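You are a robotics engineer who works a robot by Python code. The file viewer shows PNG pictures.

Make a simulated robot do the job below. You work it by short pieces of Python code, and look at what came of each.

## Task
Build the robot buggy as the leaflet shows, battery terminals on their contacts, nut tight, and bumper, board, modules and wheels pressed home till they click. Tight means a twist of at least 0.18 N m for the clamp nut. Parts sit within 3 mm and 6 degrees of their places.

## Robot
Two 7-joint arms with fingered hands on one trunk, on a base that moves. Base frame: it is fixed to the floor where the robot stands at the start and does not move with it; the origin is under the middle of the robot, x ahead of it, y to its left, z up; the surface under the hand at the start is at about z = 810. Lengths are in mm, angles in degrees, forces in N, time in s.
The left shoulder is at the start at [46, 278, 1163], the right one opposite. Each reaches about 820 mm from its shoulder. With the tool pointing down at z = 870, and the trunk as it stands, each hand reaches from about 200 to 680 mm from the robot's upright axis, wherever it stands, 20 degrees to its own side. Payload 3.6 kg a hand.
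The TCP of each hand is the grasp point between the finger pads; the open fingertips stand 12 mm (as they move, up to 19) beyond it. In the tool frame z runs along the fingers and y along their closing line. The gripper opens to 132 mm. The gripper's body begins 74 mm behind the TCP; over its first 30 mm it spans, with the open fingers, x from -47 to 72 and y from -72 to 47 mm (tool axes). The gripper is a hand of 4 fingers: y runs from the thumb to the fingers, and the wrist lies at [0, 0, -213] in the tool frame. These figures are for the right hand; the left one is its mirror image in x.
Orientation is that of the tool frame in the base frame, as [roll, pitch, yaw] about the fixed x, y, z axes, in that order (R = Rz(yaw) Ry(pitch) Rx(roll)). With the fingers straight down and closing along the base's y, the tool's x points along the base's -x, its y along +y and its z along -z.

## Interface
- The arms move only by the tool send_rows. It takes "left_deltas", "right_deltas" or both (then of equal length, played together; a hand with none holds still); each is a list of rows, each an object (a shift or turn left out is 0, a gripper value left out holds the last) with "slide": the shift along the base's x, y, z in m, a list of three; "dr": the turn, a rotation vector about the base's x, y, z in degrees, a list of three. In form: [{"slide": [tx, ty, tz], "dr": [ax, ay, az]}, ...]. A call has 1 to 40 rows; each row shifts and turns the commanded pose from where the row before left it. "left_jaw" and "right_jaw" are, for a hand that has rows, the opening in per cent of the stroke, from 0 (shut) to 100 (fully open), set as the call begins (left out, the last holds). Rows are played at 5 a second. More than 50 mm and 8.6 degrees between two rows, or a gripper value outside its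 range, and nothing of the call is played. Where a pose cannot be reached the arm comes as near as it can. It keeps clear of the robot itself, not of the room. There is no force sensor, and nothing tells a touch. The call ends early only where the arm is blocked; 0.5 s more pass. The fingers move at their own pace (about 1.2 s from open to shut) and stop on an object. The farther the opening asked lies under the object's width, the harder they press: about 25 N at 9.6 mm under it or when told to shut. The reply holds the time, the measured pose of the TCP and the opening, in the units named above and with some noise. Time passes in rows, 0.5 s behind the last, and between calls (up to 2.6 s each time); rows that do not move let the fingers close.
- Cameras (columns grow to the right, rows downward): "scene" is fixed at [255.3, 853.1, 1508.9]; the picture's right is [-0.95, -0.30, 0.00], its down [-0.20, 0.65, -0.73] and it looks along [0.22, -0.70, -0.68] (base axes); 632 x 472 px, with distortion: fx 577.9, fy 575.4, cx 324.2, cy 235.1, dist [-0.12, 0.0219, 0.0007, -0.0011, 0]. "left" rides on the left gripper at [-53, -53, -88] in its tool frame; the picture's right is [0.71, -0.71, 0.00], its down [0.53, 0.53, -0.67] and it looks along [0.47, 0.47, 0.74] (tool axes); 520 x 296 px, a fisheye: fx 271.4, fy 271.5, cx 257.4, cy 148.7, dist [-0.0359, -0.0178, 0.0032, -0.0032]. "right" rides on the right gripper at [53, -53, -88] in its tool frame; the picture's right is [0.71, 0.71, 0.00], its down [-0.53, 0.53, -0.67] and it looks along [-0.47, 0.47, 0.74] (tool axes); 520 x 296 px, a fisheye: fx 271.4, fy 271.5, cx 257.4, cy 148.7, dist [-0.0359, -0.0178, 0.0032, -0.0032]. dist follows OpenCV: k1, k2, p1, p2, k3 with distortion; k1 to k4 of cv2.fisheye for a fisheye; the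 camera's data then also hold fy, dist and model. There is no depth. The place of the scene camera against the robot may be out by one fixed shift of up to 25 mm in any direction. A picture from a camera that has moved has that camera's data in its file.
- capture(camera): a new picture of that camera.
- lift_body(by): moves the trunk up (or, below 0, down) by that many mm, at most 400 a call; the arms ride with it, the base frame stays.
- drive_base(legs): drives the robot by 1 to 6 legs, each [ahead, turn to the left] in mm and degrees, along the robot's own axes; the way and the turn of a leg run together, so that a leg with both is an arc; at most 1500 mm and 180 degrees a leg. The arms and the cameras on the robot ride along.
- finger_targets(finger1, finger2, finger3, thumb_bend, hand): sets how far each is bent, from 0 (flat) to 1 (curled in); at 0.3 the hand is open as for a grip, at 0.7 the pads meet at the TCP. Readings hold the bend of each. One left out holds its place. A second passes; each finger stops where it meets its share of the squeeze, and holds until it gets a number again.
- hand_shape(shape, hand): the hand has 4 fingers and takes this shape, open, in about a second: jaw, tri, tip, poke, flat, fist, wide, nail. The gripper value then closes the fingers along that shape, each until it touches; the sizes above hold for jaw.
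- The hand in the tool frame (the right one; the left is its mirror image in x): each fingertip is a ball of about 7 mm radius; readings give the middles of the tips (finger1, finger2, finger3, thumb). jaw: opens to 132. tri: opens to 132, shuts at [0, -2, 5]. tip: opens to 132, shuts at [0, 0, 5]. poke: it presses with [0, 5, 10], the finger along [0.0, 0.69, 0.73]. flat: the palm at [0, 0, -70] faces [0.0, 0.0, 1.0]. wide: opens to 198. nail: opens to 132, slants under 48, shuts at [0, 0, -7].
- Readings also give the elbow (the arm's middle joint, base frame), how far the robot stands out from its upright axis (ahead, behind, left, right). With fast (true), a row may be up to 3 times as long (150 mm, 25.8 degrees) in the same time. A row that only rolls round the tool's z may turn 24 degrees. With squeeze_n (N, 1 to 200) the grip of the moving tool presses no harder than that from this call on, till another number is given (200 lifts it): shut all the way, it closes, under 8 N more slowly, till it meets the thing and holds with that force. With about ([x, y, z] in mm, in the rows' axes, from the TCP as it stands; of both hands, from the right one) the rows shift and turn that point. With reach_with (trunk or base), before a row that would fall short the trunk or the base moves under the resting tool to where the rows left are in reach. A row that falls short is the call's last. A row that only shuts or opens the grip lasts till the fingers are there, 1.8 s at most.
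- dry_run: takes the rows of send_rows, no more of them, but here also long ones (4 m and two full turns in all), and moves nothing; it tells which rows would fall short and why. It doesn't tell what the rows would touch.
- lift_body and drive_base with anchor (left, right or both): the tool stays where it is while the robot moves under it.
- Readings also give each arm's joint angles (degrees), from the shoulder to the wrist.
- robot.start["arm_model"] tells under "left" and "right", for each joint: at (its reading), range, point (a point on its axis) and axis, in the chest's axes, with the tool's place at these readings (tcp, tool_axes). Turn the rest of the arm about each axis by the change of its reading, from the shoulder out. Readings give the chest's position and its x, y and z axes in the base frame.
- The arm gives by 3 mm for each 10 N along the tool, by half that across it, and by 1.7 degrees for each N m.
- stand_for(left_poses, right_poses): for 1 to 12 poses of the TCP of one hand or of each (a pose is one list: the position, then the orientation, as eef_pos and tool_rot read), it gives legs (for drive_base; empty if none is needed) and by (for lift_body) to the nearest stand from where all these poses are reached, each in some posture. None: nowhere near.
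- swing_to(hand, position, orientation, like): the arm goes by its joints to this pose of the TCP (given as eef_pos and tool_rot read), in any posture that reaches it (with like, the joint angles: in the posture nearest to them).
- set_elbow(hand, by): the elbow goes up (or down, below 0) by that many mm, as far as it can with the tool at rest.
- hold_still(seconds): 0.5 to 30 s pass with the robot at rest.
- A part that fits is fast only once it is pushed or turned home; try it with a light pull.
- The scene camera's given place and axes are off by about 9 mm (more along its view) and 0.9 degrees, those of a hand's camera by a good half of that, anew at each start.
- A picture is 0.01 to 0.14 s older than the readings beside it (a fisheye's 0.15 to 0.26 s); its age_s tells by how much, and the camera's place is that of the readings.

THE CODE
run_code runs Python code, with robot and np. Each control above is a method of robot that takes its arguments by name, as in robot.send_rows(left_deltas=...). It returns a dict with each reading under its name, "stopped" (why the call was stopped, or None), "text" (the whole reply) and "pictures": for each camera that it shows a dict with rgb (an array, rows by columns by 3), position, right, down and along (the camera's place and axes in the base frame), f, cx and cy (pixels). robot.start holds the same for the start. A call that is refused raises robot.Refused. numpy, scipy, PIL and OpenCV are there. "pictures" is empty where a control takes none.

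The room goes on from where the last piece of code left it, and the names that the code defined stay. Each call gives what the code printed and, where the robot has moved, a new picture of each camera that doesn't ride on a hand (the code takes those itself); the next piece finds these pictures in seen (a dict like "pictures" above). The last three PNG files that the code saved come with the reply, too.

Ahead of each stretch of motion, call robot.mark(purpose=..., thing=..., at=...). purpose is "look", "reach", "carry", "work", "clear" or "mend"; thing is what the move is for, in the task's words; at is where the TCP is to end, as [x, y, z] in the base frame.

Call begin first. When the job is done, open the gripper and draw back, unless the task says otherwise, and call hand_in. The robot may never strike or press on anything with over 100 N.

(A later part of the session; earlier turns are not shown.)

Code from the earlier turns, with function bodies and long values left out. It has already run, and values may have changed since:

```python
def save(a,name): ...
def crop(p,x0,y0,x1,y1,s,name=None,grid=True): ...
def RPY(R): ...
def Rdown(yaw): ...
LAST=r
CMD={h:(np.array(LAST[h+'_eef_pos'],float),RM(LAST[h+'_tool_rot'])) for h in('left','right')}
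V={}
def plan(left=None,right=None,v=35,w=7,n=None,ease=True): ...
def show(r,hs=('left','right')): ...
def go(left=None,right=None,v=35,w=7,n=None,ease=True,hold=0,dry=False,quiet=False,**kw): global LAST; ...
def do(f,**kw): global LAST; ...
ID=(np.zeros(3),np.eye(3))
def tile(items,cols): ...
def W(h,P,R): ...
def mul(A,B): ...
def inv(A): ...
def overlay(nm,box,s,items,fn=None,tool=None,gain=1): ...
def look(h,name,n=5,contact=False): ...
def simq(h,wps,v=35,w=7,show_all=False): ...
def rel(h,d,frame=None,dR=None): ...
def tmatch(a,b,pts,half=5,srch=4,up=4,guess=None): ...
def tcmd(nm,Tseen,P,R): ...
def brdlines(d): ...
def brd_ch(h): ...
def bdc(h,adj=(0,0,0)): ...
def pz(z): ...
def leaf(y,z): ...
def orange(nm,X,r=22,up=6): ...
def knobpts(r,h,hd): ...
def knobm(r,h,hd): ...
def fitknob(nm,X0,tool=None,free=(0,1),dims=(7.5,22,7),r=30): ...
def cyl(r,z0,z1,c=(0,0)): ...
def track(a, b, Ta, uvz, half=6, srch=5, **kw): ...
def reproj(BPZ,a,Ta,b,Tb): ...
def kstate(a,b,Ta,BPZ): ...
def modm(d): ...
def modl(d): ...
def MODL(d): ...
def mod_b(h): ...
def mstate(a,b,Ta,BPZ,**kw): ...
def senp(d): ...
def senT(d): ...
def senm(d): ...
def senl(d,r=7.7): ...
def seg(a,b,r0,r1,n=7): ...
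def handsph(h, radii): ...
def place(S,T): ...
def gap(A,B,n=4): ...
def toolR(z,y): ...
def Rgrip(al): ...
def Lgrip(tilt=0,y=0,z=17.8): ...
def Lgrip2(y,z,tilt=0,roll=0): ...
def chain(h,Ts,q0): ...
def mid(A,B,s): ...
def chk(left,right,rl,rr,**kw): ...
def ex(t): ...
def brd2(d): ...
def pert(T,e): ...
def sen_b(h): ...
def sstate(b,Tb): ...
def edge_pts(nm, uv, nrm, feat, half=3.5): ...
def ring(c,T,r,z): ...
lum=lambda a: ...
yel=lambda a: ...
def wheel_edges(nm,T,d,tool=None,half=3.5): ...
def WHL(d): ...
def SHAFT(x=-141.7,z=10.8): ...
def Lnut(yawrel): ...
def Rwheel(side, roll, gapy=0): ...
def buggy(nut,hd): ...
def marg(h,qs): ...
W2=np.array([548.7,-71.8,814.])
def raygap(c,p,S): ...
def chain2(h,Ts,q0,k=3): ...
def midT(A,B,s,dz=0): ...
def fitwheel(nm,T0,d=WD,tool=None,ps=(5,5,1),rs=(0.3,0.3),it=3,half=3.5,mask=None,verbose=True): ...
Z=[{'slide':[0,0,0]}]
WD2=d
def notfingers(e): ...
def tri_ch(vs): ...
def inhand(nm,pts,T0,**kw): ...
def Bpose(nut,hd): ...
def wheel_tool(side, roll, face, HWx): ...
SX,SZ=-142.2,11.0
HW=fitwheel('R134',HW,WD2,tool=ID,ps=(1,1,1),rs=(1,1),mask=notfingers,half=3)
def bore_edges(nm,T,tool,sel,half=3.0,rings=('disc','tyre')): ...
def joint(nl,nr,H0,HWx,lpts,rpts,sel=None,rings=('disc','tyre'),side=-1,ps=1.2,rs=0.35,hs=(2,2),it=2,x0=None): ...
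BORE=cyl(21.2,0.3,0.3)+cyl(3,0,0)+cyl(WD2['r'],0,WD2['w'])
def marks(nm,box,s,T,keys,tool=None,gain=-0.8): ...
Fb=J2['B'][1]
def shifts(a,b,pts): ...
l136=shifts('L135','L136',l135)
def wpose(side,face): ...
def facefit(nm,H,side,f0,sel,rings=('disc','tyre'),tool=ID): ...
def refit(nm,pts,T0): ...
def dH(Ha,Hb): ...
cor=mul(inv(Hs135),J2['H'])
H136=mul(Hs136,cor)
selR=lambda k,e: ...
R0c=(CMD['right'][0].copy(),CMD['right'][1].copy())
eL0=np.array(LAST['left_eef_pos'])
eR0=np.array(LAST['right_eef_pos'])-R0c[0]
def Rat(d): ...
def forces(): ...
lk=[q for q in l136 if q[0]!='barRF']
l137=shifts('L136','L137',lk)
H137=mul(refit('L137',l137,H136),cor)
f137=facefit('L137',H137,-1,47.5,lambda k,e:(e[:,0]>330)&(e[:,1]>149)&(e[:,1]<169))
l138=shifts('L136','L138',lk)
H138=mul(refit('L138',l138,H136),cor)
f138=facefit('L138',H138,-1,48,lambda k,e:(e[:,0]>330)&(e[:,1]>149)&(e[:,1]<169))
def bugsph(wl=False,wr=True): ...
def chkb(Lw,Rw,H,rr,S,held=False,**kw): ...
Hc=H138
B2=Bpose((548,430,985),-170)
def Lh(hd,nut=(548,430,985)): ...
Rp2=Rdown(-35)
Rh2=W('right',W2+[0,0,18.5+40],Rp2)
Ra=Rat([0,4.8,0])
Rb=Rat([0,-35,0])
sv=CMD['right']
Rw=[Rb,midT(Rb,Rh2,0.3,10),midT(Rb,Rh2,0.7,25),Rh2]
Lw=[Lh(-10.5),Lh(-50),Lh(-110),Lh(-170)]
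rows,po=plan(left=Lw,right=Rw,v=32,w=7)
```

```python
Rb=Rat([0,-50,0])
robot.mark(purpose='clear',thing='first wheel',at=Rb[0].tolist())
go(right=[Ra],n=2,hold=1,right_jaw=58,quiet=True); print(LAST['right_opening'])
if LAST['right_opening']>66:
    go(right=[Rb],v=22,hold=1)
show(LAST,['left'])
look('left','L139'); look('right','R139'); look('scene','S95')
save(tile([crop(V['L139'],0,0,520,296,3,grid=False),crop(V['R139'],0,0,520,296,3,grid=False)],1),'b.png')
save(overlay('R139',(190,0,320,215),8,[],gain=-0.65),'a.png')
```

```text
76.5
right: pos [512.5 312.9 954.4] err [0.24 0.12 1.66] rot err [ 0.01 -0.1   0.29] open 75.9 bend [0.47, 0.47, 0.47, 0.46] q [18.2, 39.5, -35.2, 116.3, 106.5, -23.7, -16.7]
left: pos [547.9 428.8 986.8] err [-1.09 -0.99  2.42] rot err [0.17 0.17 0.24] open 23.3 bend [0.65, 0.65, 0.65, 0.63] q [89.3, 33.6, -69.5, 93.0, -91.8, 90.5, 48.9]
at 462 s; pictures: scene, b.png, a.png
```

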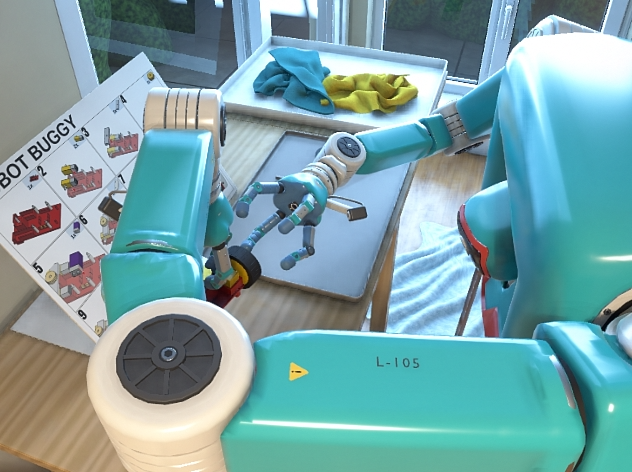

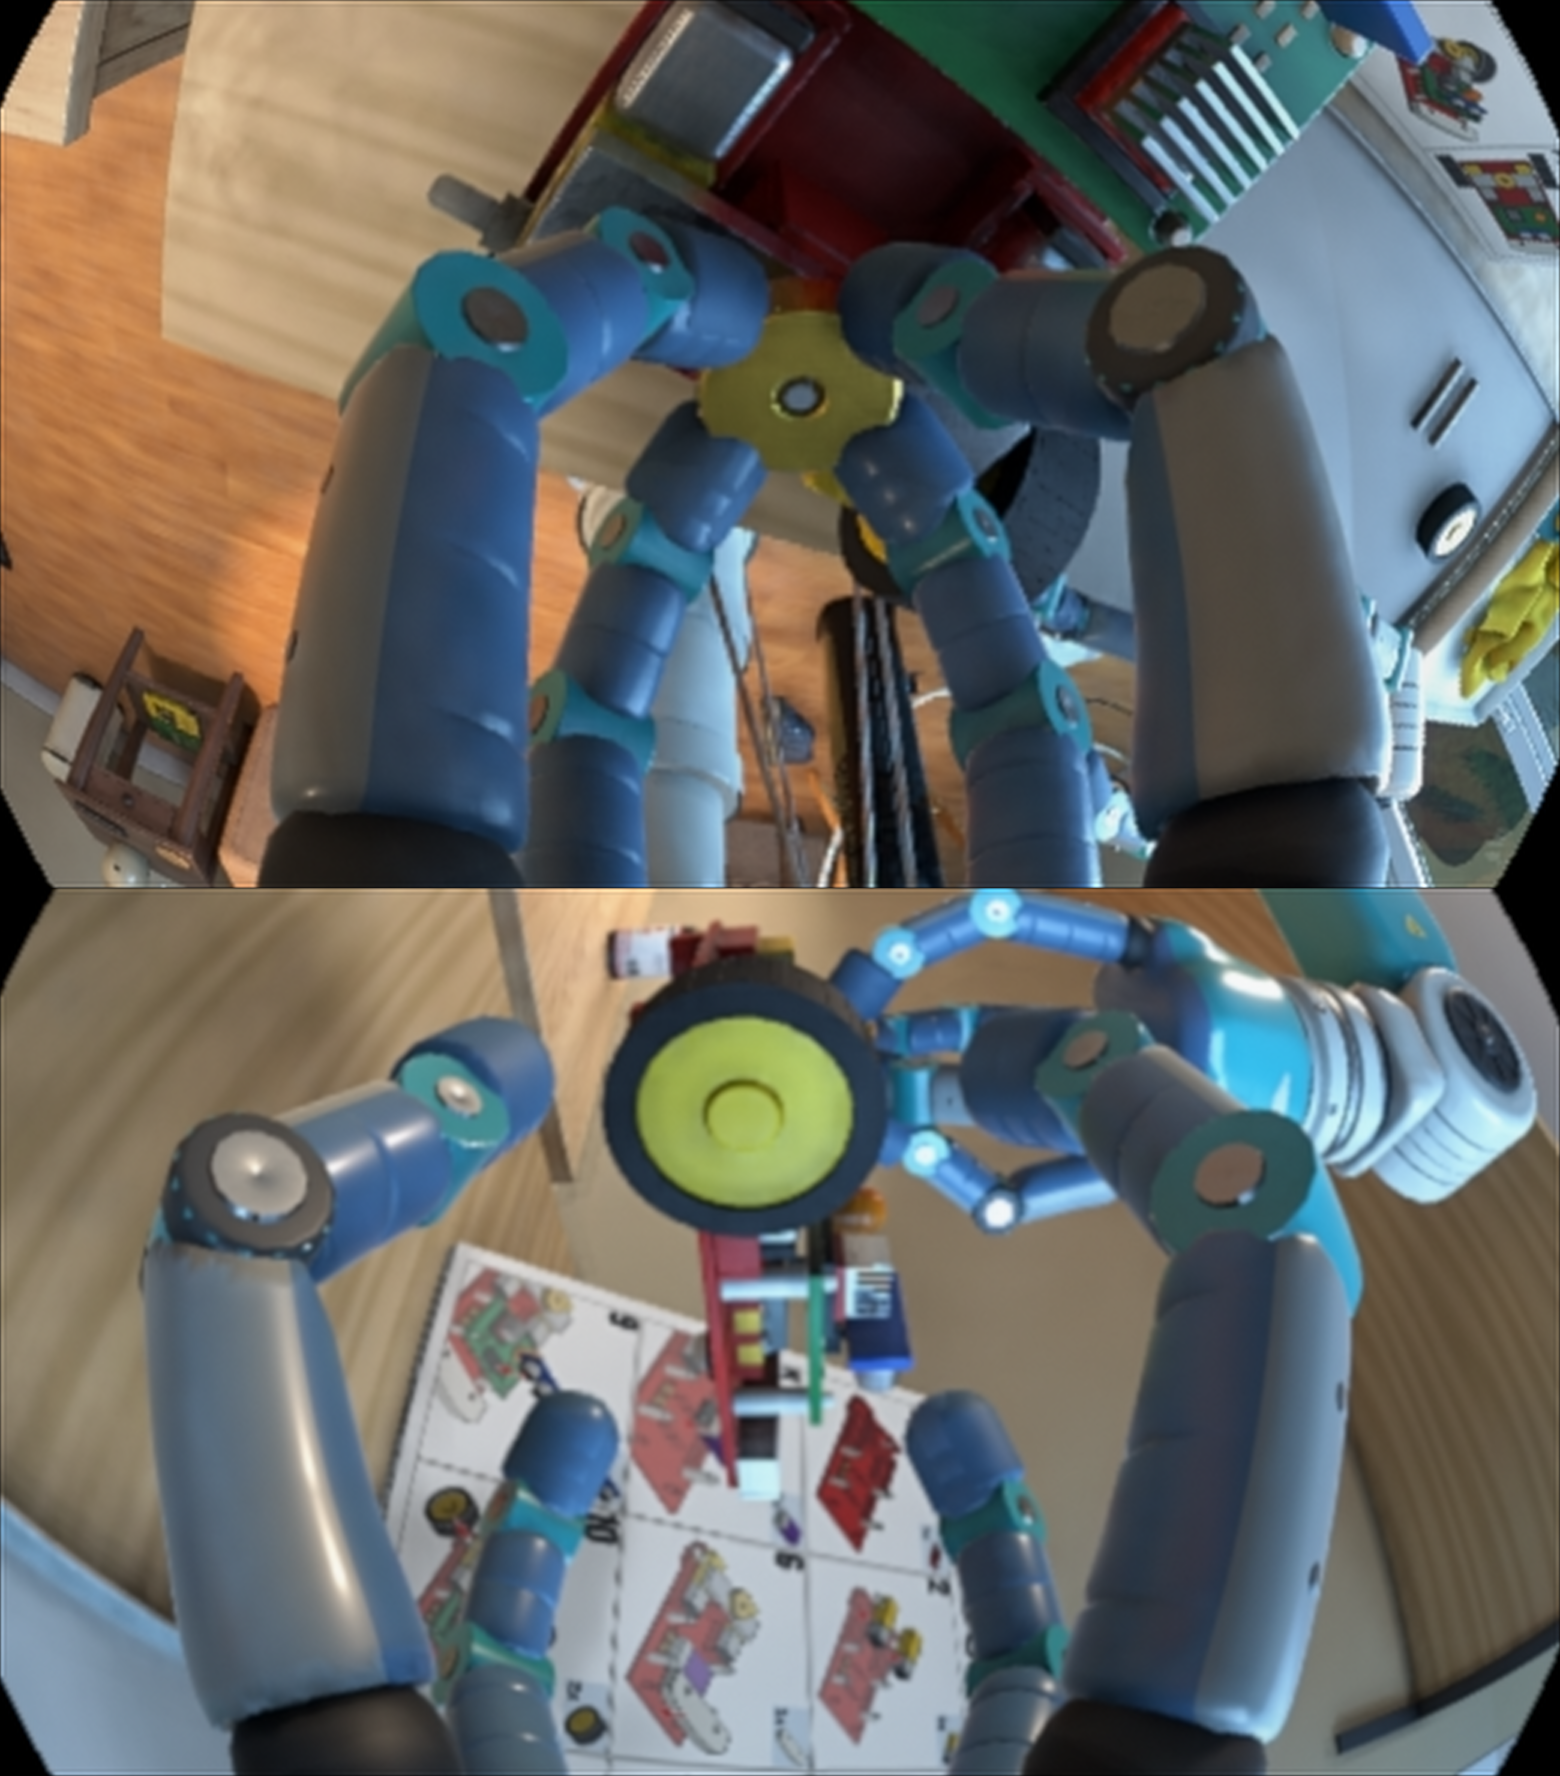

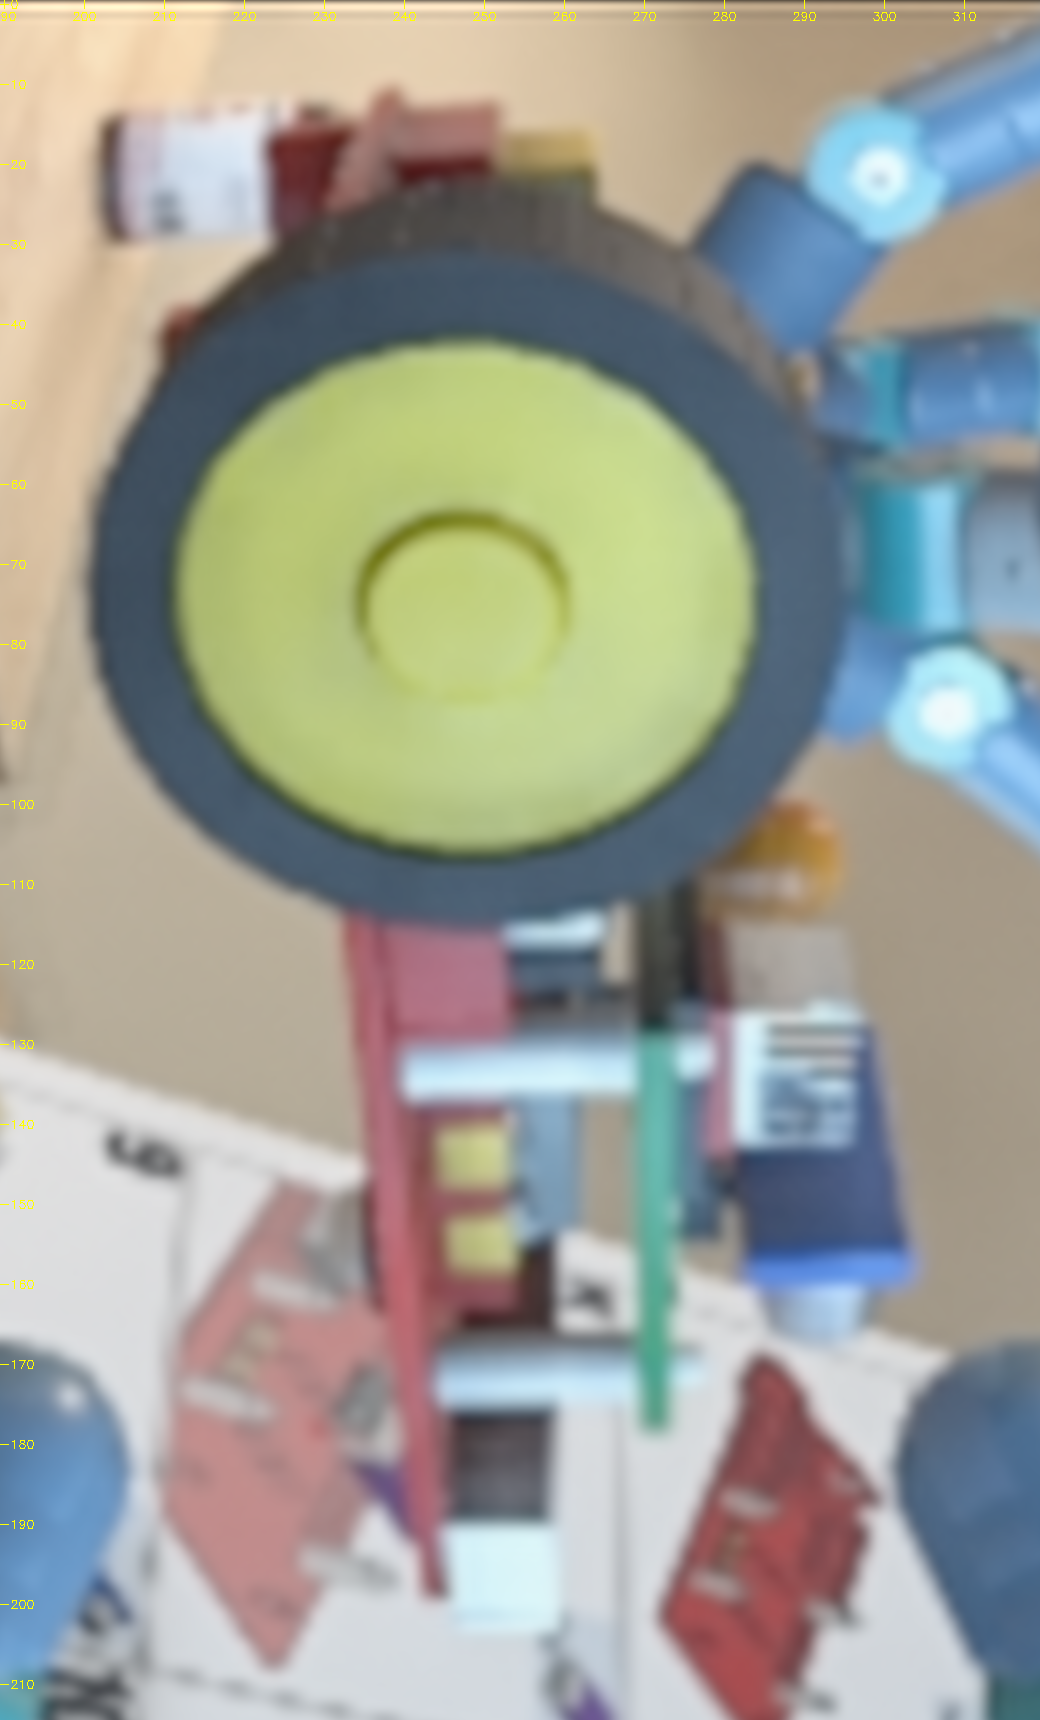

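```python
l139=shifts('L136','L139',lk); H139=mul(refit('L139',l139,H136),cor); print(dH(H136,H139))
facefit('L139',H139,-1,46.5,lambda k,e:(e[:,0]>330)&(e[:,1]>149)&(e[:,1]<169))
Hc=H139
Rw=[midT(Rb,Rh2,0.3,10),midT(Rb,Rh2,0.7,25),Rh2]
Lw=[Lh(-50),Lh(-110),Lh(-170)]
chkb(Lw,Rw,Hc,[45]*4,bugsph(),v=32,w=7); o=chk(Lw,Rw,[17]*4,[45]*4,v=32,w=7)
r=go(left=Lw,right=Rw,v=32,w=7,dry=True)
if 'every row is in reach' in r['text']:
    robot.mark(purpose='reach',thing='second wheel',at=(W2+[0,0,18.5]).tolist())
    go(left=Lw,right=Rw,v=32,w=7,hold=3)
    look('left','L140'); look('right','R140'); look('scene','S96')
    save(tile([crop(V['L140'],0,0,520,296,3,grid=False),crop(V['R140'],0,0,520,296,3,grid=False)],1),'b.png')
```

```text
[('stud2', [0.5, 0.2]), ('barLF', [-1.3, -1.3]), ('RRt', [-0.7, -0.0]), ('Ltip', [-1.8, -0.8]), ('fin1', [1.7, 2.2]), ('fin1b', [-0.5, 0.5]), ('fin6', [1.5, 2.5]), ('fin6b', [-0.5, 0.8]), ('sock', [0.8, 0.8]), ('Lcol', [-1.3, -0.5]), ('FRt', [-0.5, 1.8])]
(array([ 0.11,  0.07, -0.  ]), array([ 1.77, -0.15, -0.71]))
L139 face 46.44 n [4, 5] rms 0.43
buggy-hand, buggy-leaflet [(53.9, 51), (65.4, 51), (79.7, 53), (85.2, 56), (82.7, 62), (76.9, 68), (73.4, 76), (74.8, 86), (81.8, 97), (94.2, 108), (111.1, 121), (127.2, 130), (140.1, 129), (153.1, 129), (169.8, 129), (189.8, 129), (210.4, 131), (233.1, 132), (257.1, 133), (283.6, 134), (312.1, 136), (340.6, 138), (369.8, 141), (390.2, 143), (394.0, 144)]
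rows 25 min gap (75.0, 'f3', 'f2') lowest L 970 lowest R 860
25 rows; every row is in reach
left fingertips at the last pose, as now bent (base frame): [[547.0, 413.0, 982.0], [563.0, 430.0, 981.0], [546.0, 444.0, 982.0], [531.0, 429.0, 983.0]]
right fingertips at the last pose, as now bent (base frame): [[510.0, -47.0, 869.0], [573.0, -35.0, 869.0], [584.0, -97.0, 868.0], [522.0, -109.0, 868.0]]
left: pos [547.4 429.  986.3] err [-0.41 -0.95  2.28] rot err [ 0.18 -0.38  0.09] open 23.2 bend [0.65, 0.65, 0.65, 0.63] q [88.9, 28.9, -67.9, 82.8, -86.6, 97.4, -115.6]
right: pos [547.4 -72.8 872.5] err [-0.7  0.2  0. ] rot err [0.14 0.02 0.2 ] open 75.9 bend [0.47, 0.47, 0.47, 0.46] q [36.5, 85.3, -44.7, 111.3, 84.8, -79.5, -11.5]
at 468 s; pictures: scene, b.png
```

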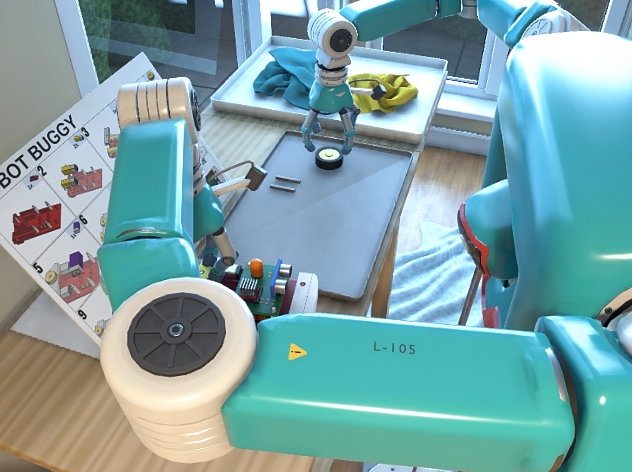

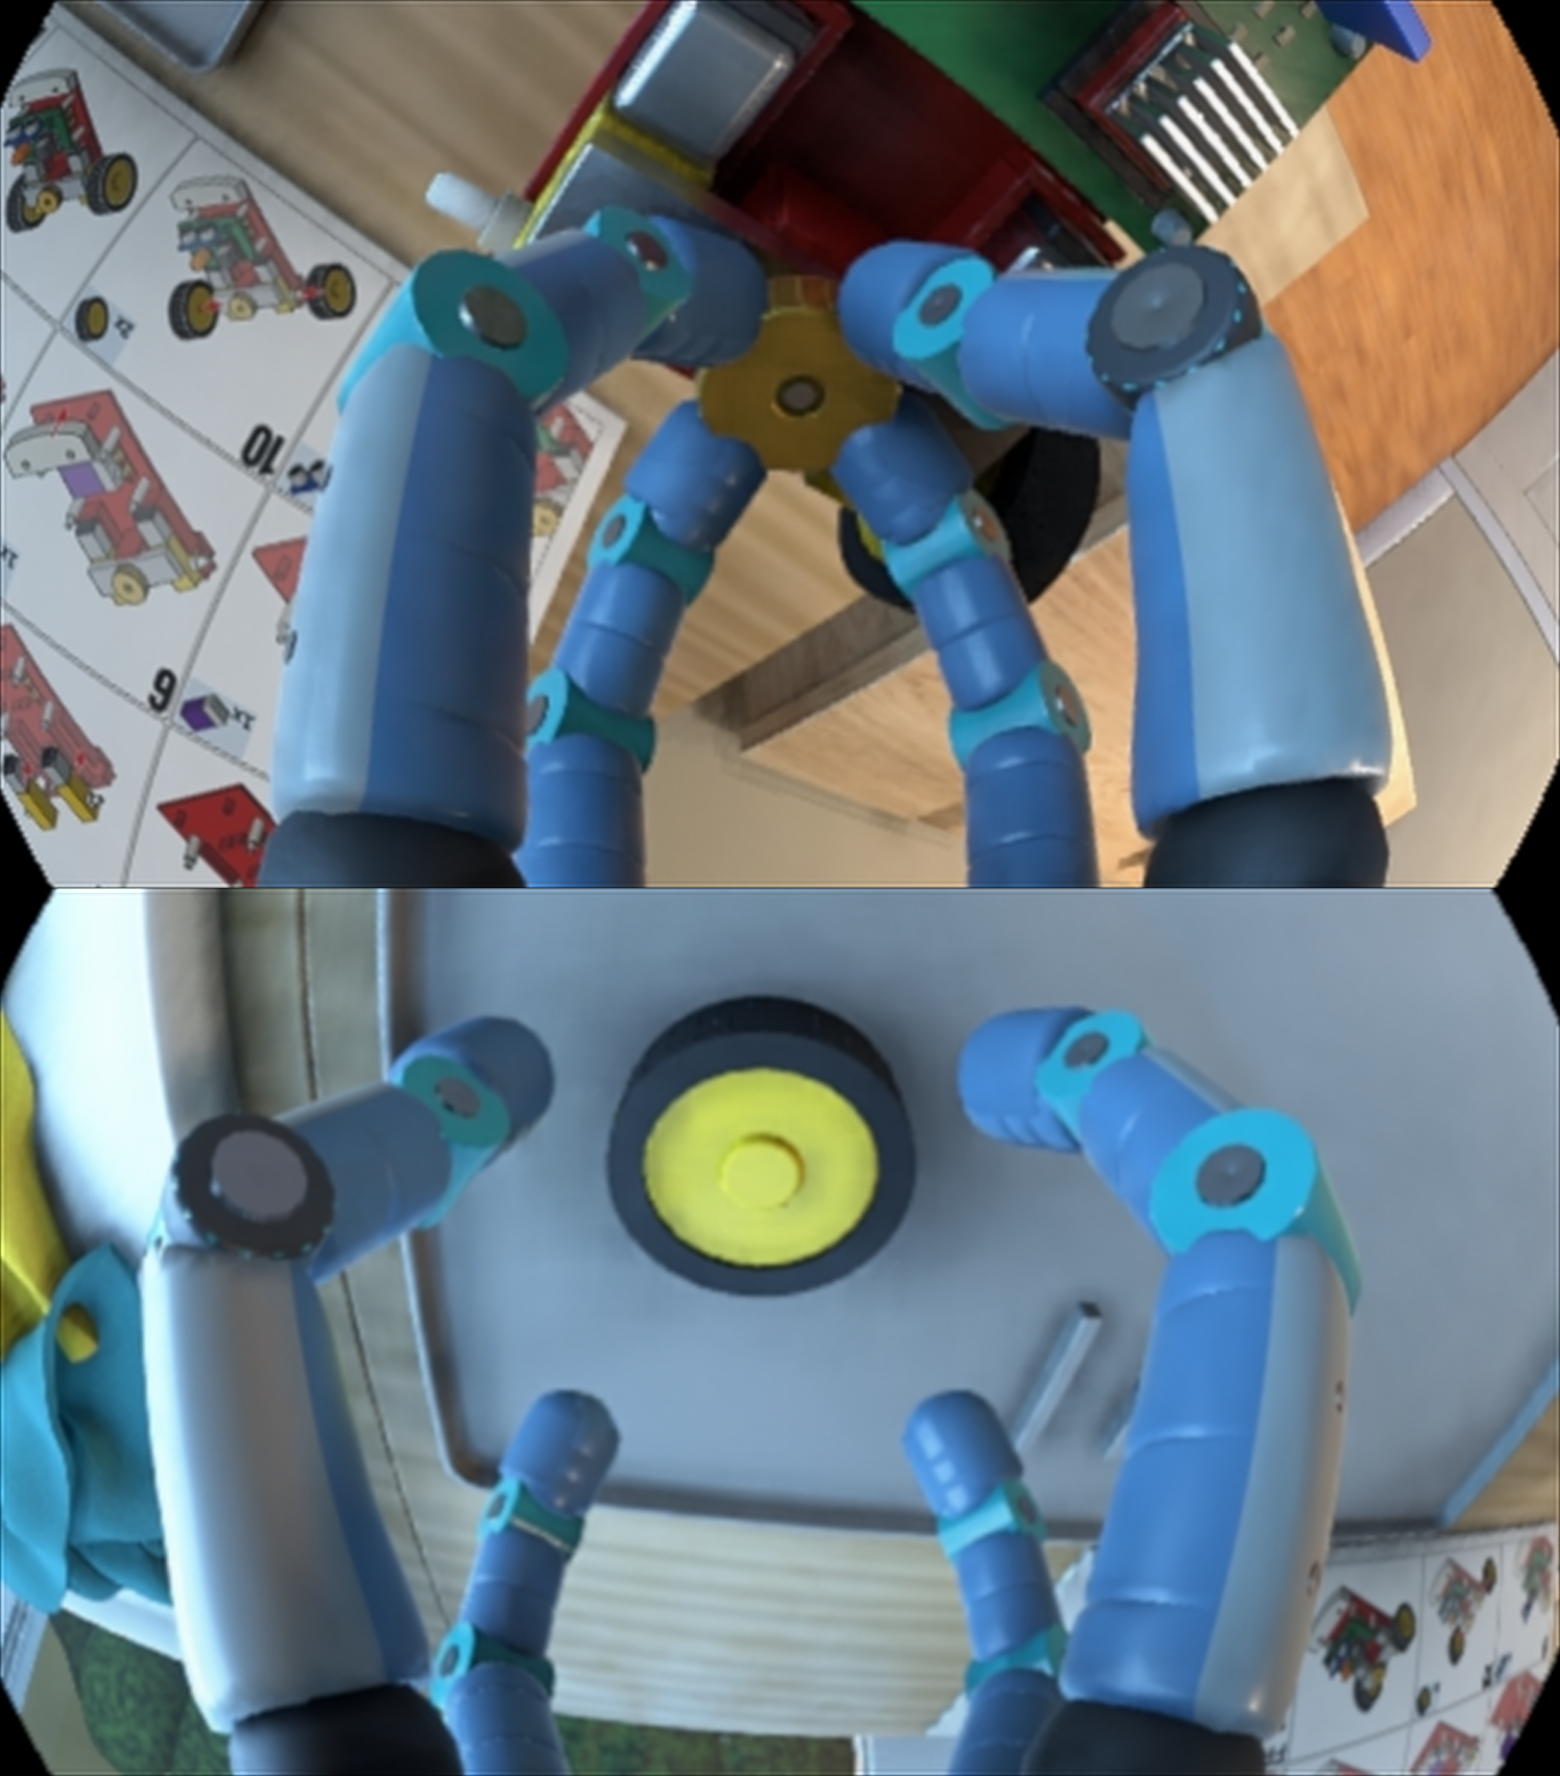

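```python
TW2=fitwheel('R140',(W2,np.eye(3)),WD2); print(TW2[0],V['R140']['tool'][0],V['R140']['camtool'][0])
Rg2=(tcmd('R140',ID,TW2[0]+[0,0,18.3],Rp2)[0],Rp2); print(Rg2[0])
go(right=[Rg2],v=14,hold=1)
do(robot.send_rows,right_deltas=Z*3,right_jaw=0,squeeze_n=12); show(LAST,['right'])
do(robot.send_rows,right_deltas=Z*2,right_jaw=0,squeeze_n=25); show(LAST)
look('right','R141',contact=True); look('left','L141')
HW2=fitwheel('R141',HW,WD2,tool=ID,ps=(2,2,2),rs=(3,3),mask=notfingers,half=4.5); print(HW2[0],HW2[1][:,2].round(3))
save(overlay('R141',(160,40,350,200),6,[(HW2,WHL(WD2))],tool=ID,gain=-0.7),'b.png')
save(tile([overlay('L141',(330,0,460,110),6,[],gain=-0.7),overlay('L141',(135,25,265,135),6,[(H139,SHAFT(SX,SZ))],tool=ID,gain=-0.7)],2),'a.png')
l141=shifts('L136','L141',lk)
```

```text
d [ 2.84  0.29  0.44 -0.11 -0.27] +- [0.15 0.07 0.19 0.27 0.28] n [72, 45, 27] rms px 0.23
[551.54 -71.51 814.44] [548.02 -71.97 872.54] [545.97 -72.49 872.66]
[551.62 -72.54 832.7 ]
right: pos [551.7 -70.9 832.5] err [ 0.08  1.64 -0.2 ] rot err [0.14 0.02 0.2 ] open 75.9 bend [0.47, 0.47, 0.47, 0.46] q [34.5, 81.1, -47.0, 108.2, 80.2, -76.7, -11.9]
right: pos [551.6 -71.  832.5] err [-0.02  1.54 -0.2 ] rot err [0.14 0.02 0.2 ] open 51.5 bend [0.55, 0.55, 0.55, 0.55] q [34.5, 81.1, -47.0, 108.2, 80.2, -76.7, -11.9]
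left: pos [547.5 429.  986.2] err [-0.31 -0.95  2.18] rot err [ 0.18 -0.38  0.09] open 23.3 bend [0.64, 0.65, 0.65, 0.63] q [88.9, 28.9, -67.9, 82.8, -86.6, 97.4, -115.6]
right: pos [551.6 -70.9 832.5] err [-0.02  1.64 -0.2 ] rot err [0.14 0.02 0.2 ] open 50.7 bend [0.55, 0.55, 0.56, 0.55] q [34.5, 81.1, -47.0, 108.2, 80.2, -76.7, -11.9]
d [ 0.29  0.15 -0.18  0.45  0.04] +- [0.12 0.11 0.14 0.25 0.25] n [69, 41, 13] rms px 0.27
[-0.31  0.89 17.31] [-0.    0.02 -1.  ]
[('stud2', [-0.5, -0.9]), ('barLF', [-1.3, -1.2]), ('RRt', [-5.0, -2.5]), ('Ltip', [5.0, 1.2]), ('fin1', [0.6, 0.9]), ('fin1b', [-0.3, 0.6]), ('fin6', [1.0, 1.7]), ('fin6b', [0.0, 1.4]), ('sock', [-0.2, -0.1]), ('Lcol', [4.8, -4.1]), ('FRt', [-0.8, 1.2])]
at 473 s; pictures: scene, b.png, a.png
```

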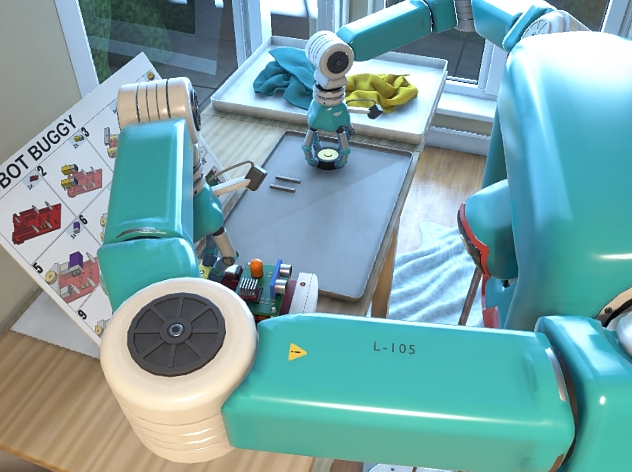

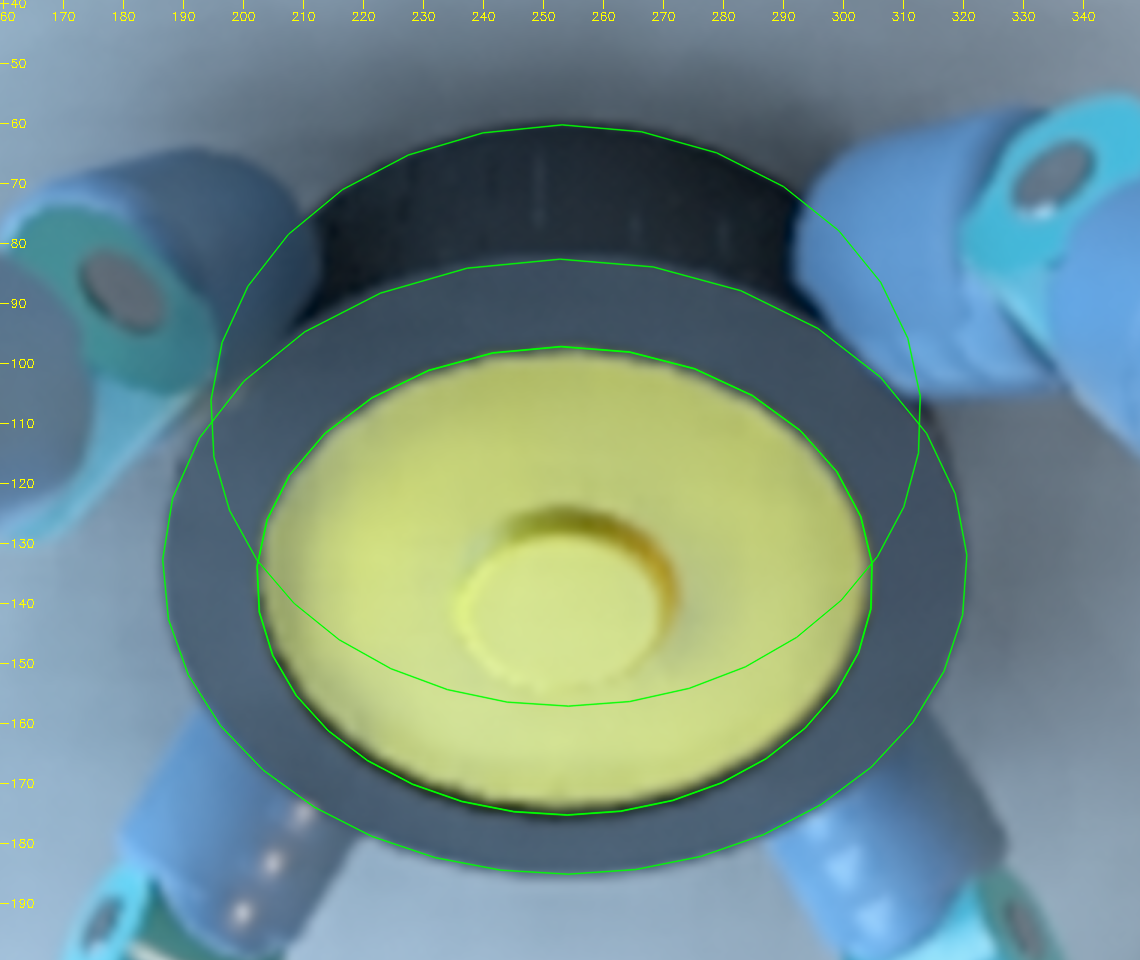

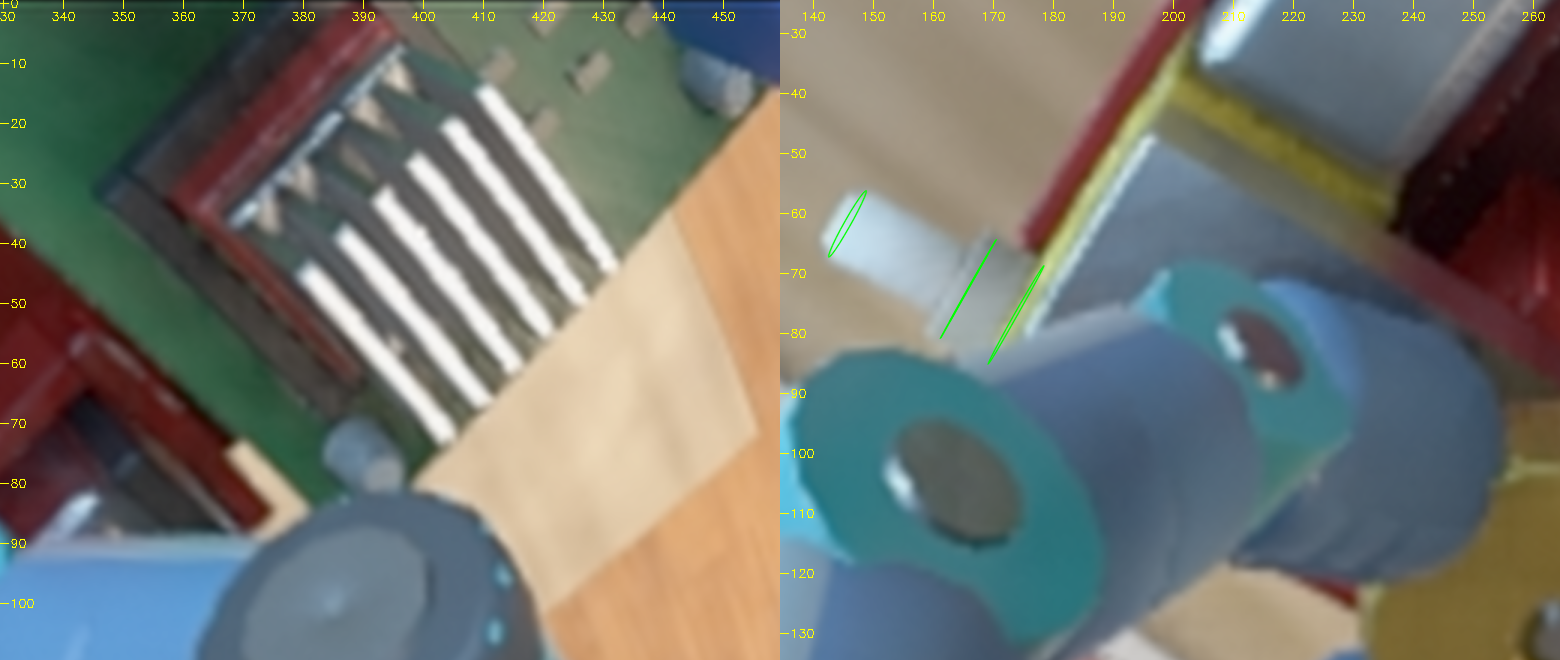

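```python
Bn=mul(V['L141']['tool'],H139); print(Bn[0],RPY(Bn[1]))
TR=mul(Bn,wheel_tool(1,-90,58+65,HW2)); Rc=W('right',*TR); print(Rc[0],RPY(Rc[1]))
S0=rel('right',[0,0,28])
Rw=[S0,midT(S0,Rc,0.35,24),midT(S0,Rc,0.7,14),Rc]
o=chk(None,Rw,[17]*4,[32]*4,v=28,w=6); simq('right',Rw,28,6)
r=go(right=Rw,v=28,w=6,dry=True)
if 'every row is in reach' in r['text']:
    robot.mark(purpose='carry',thing='second wheel to the left motor shaft',at=mul(Bn,wheel_tool(1,-90,46.4,HW2))[0].tolist())
    go(right=Rw,v=28,w=6,hold=3); print(LAST['right_elbow']); show(LAST,['left'])
    look('left','L142'); look('right','R142'); look('scene','S97')
    save(tile([crop(V['L142'],0,0,520,296,3,grid=False),crop(V['R142'],0,0,520,296,3,grid=False)],1),'b.png')
    B=mul(V['L142']['tool'],H139); Wr=mul(V['R142']['tool'],HW2)
    save(overlay('R142',(195,0,315,75),14,[(B,SHAFT(SX,SZ))],gain=-0.8),'a.png')
    save(overlay('L142',(0,0,220,130),7,[(Wr,BORE),(B,SHAFT(SX,SZ)+[np.array([[SX,y,SZ] for y in range(40,140,10)])])],gain=-0.8),'c.png')
```

```text
[422.04 407.47 941.76] [  -0.15    0.3  -169.98]
[584.74 292.63 952.56] [  89.03  -44.71 -170.19]
rows 19 min gap (85.3, 'f1', 'f1') lowest L 970 lowest R 831
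right end q [ 33.  33. -28.  83. 130. -61. -38.] worst 0.0 min [ 33.  33. -47.  83.  81. -79. -38.] max [ 37.  83. -28. 109. 130. -61. -12.] elbow [378. -79. 938.]
19 rows; every row is in reach
right fingertips at the last pose, as now bent (base frame): [[561.0, 294.0, 976.0], [606.0, 302.0, 976.0], [606.0, 302.0, 932.0], [562.0, 295.0, 931.0]]
right: pos [585.2 292.8 953. ] err [0.46 0.17 0.44] rot err [ 0.   -0.31 -0.06] open 51.0 bend [0.55, 0.55, 0.56, 0.55] q [33.4, 34.0, -29.1, 83.9, 131.6, -60.3, -38.7]
[379.1, -81.2, 941.5]
left: pos [547.5 429.  986.6] err [-0.31 -0.95  2.58] rot err [ 0.18 -0.38  0.09] open 23.3 bend [0.64, 0.65, 0.65, 0.63] q [89.2, 29.0, -67.8, 82.8, -86.4, 97.6, -115.6]
at 478 s; pictures: scene, b.png, a.png, c.png
```

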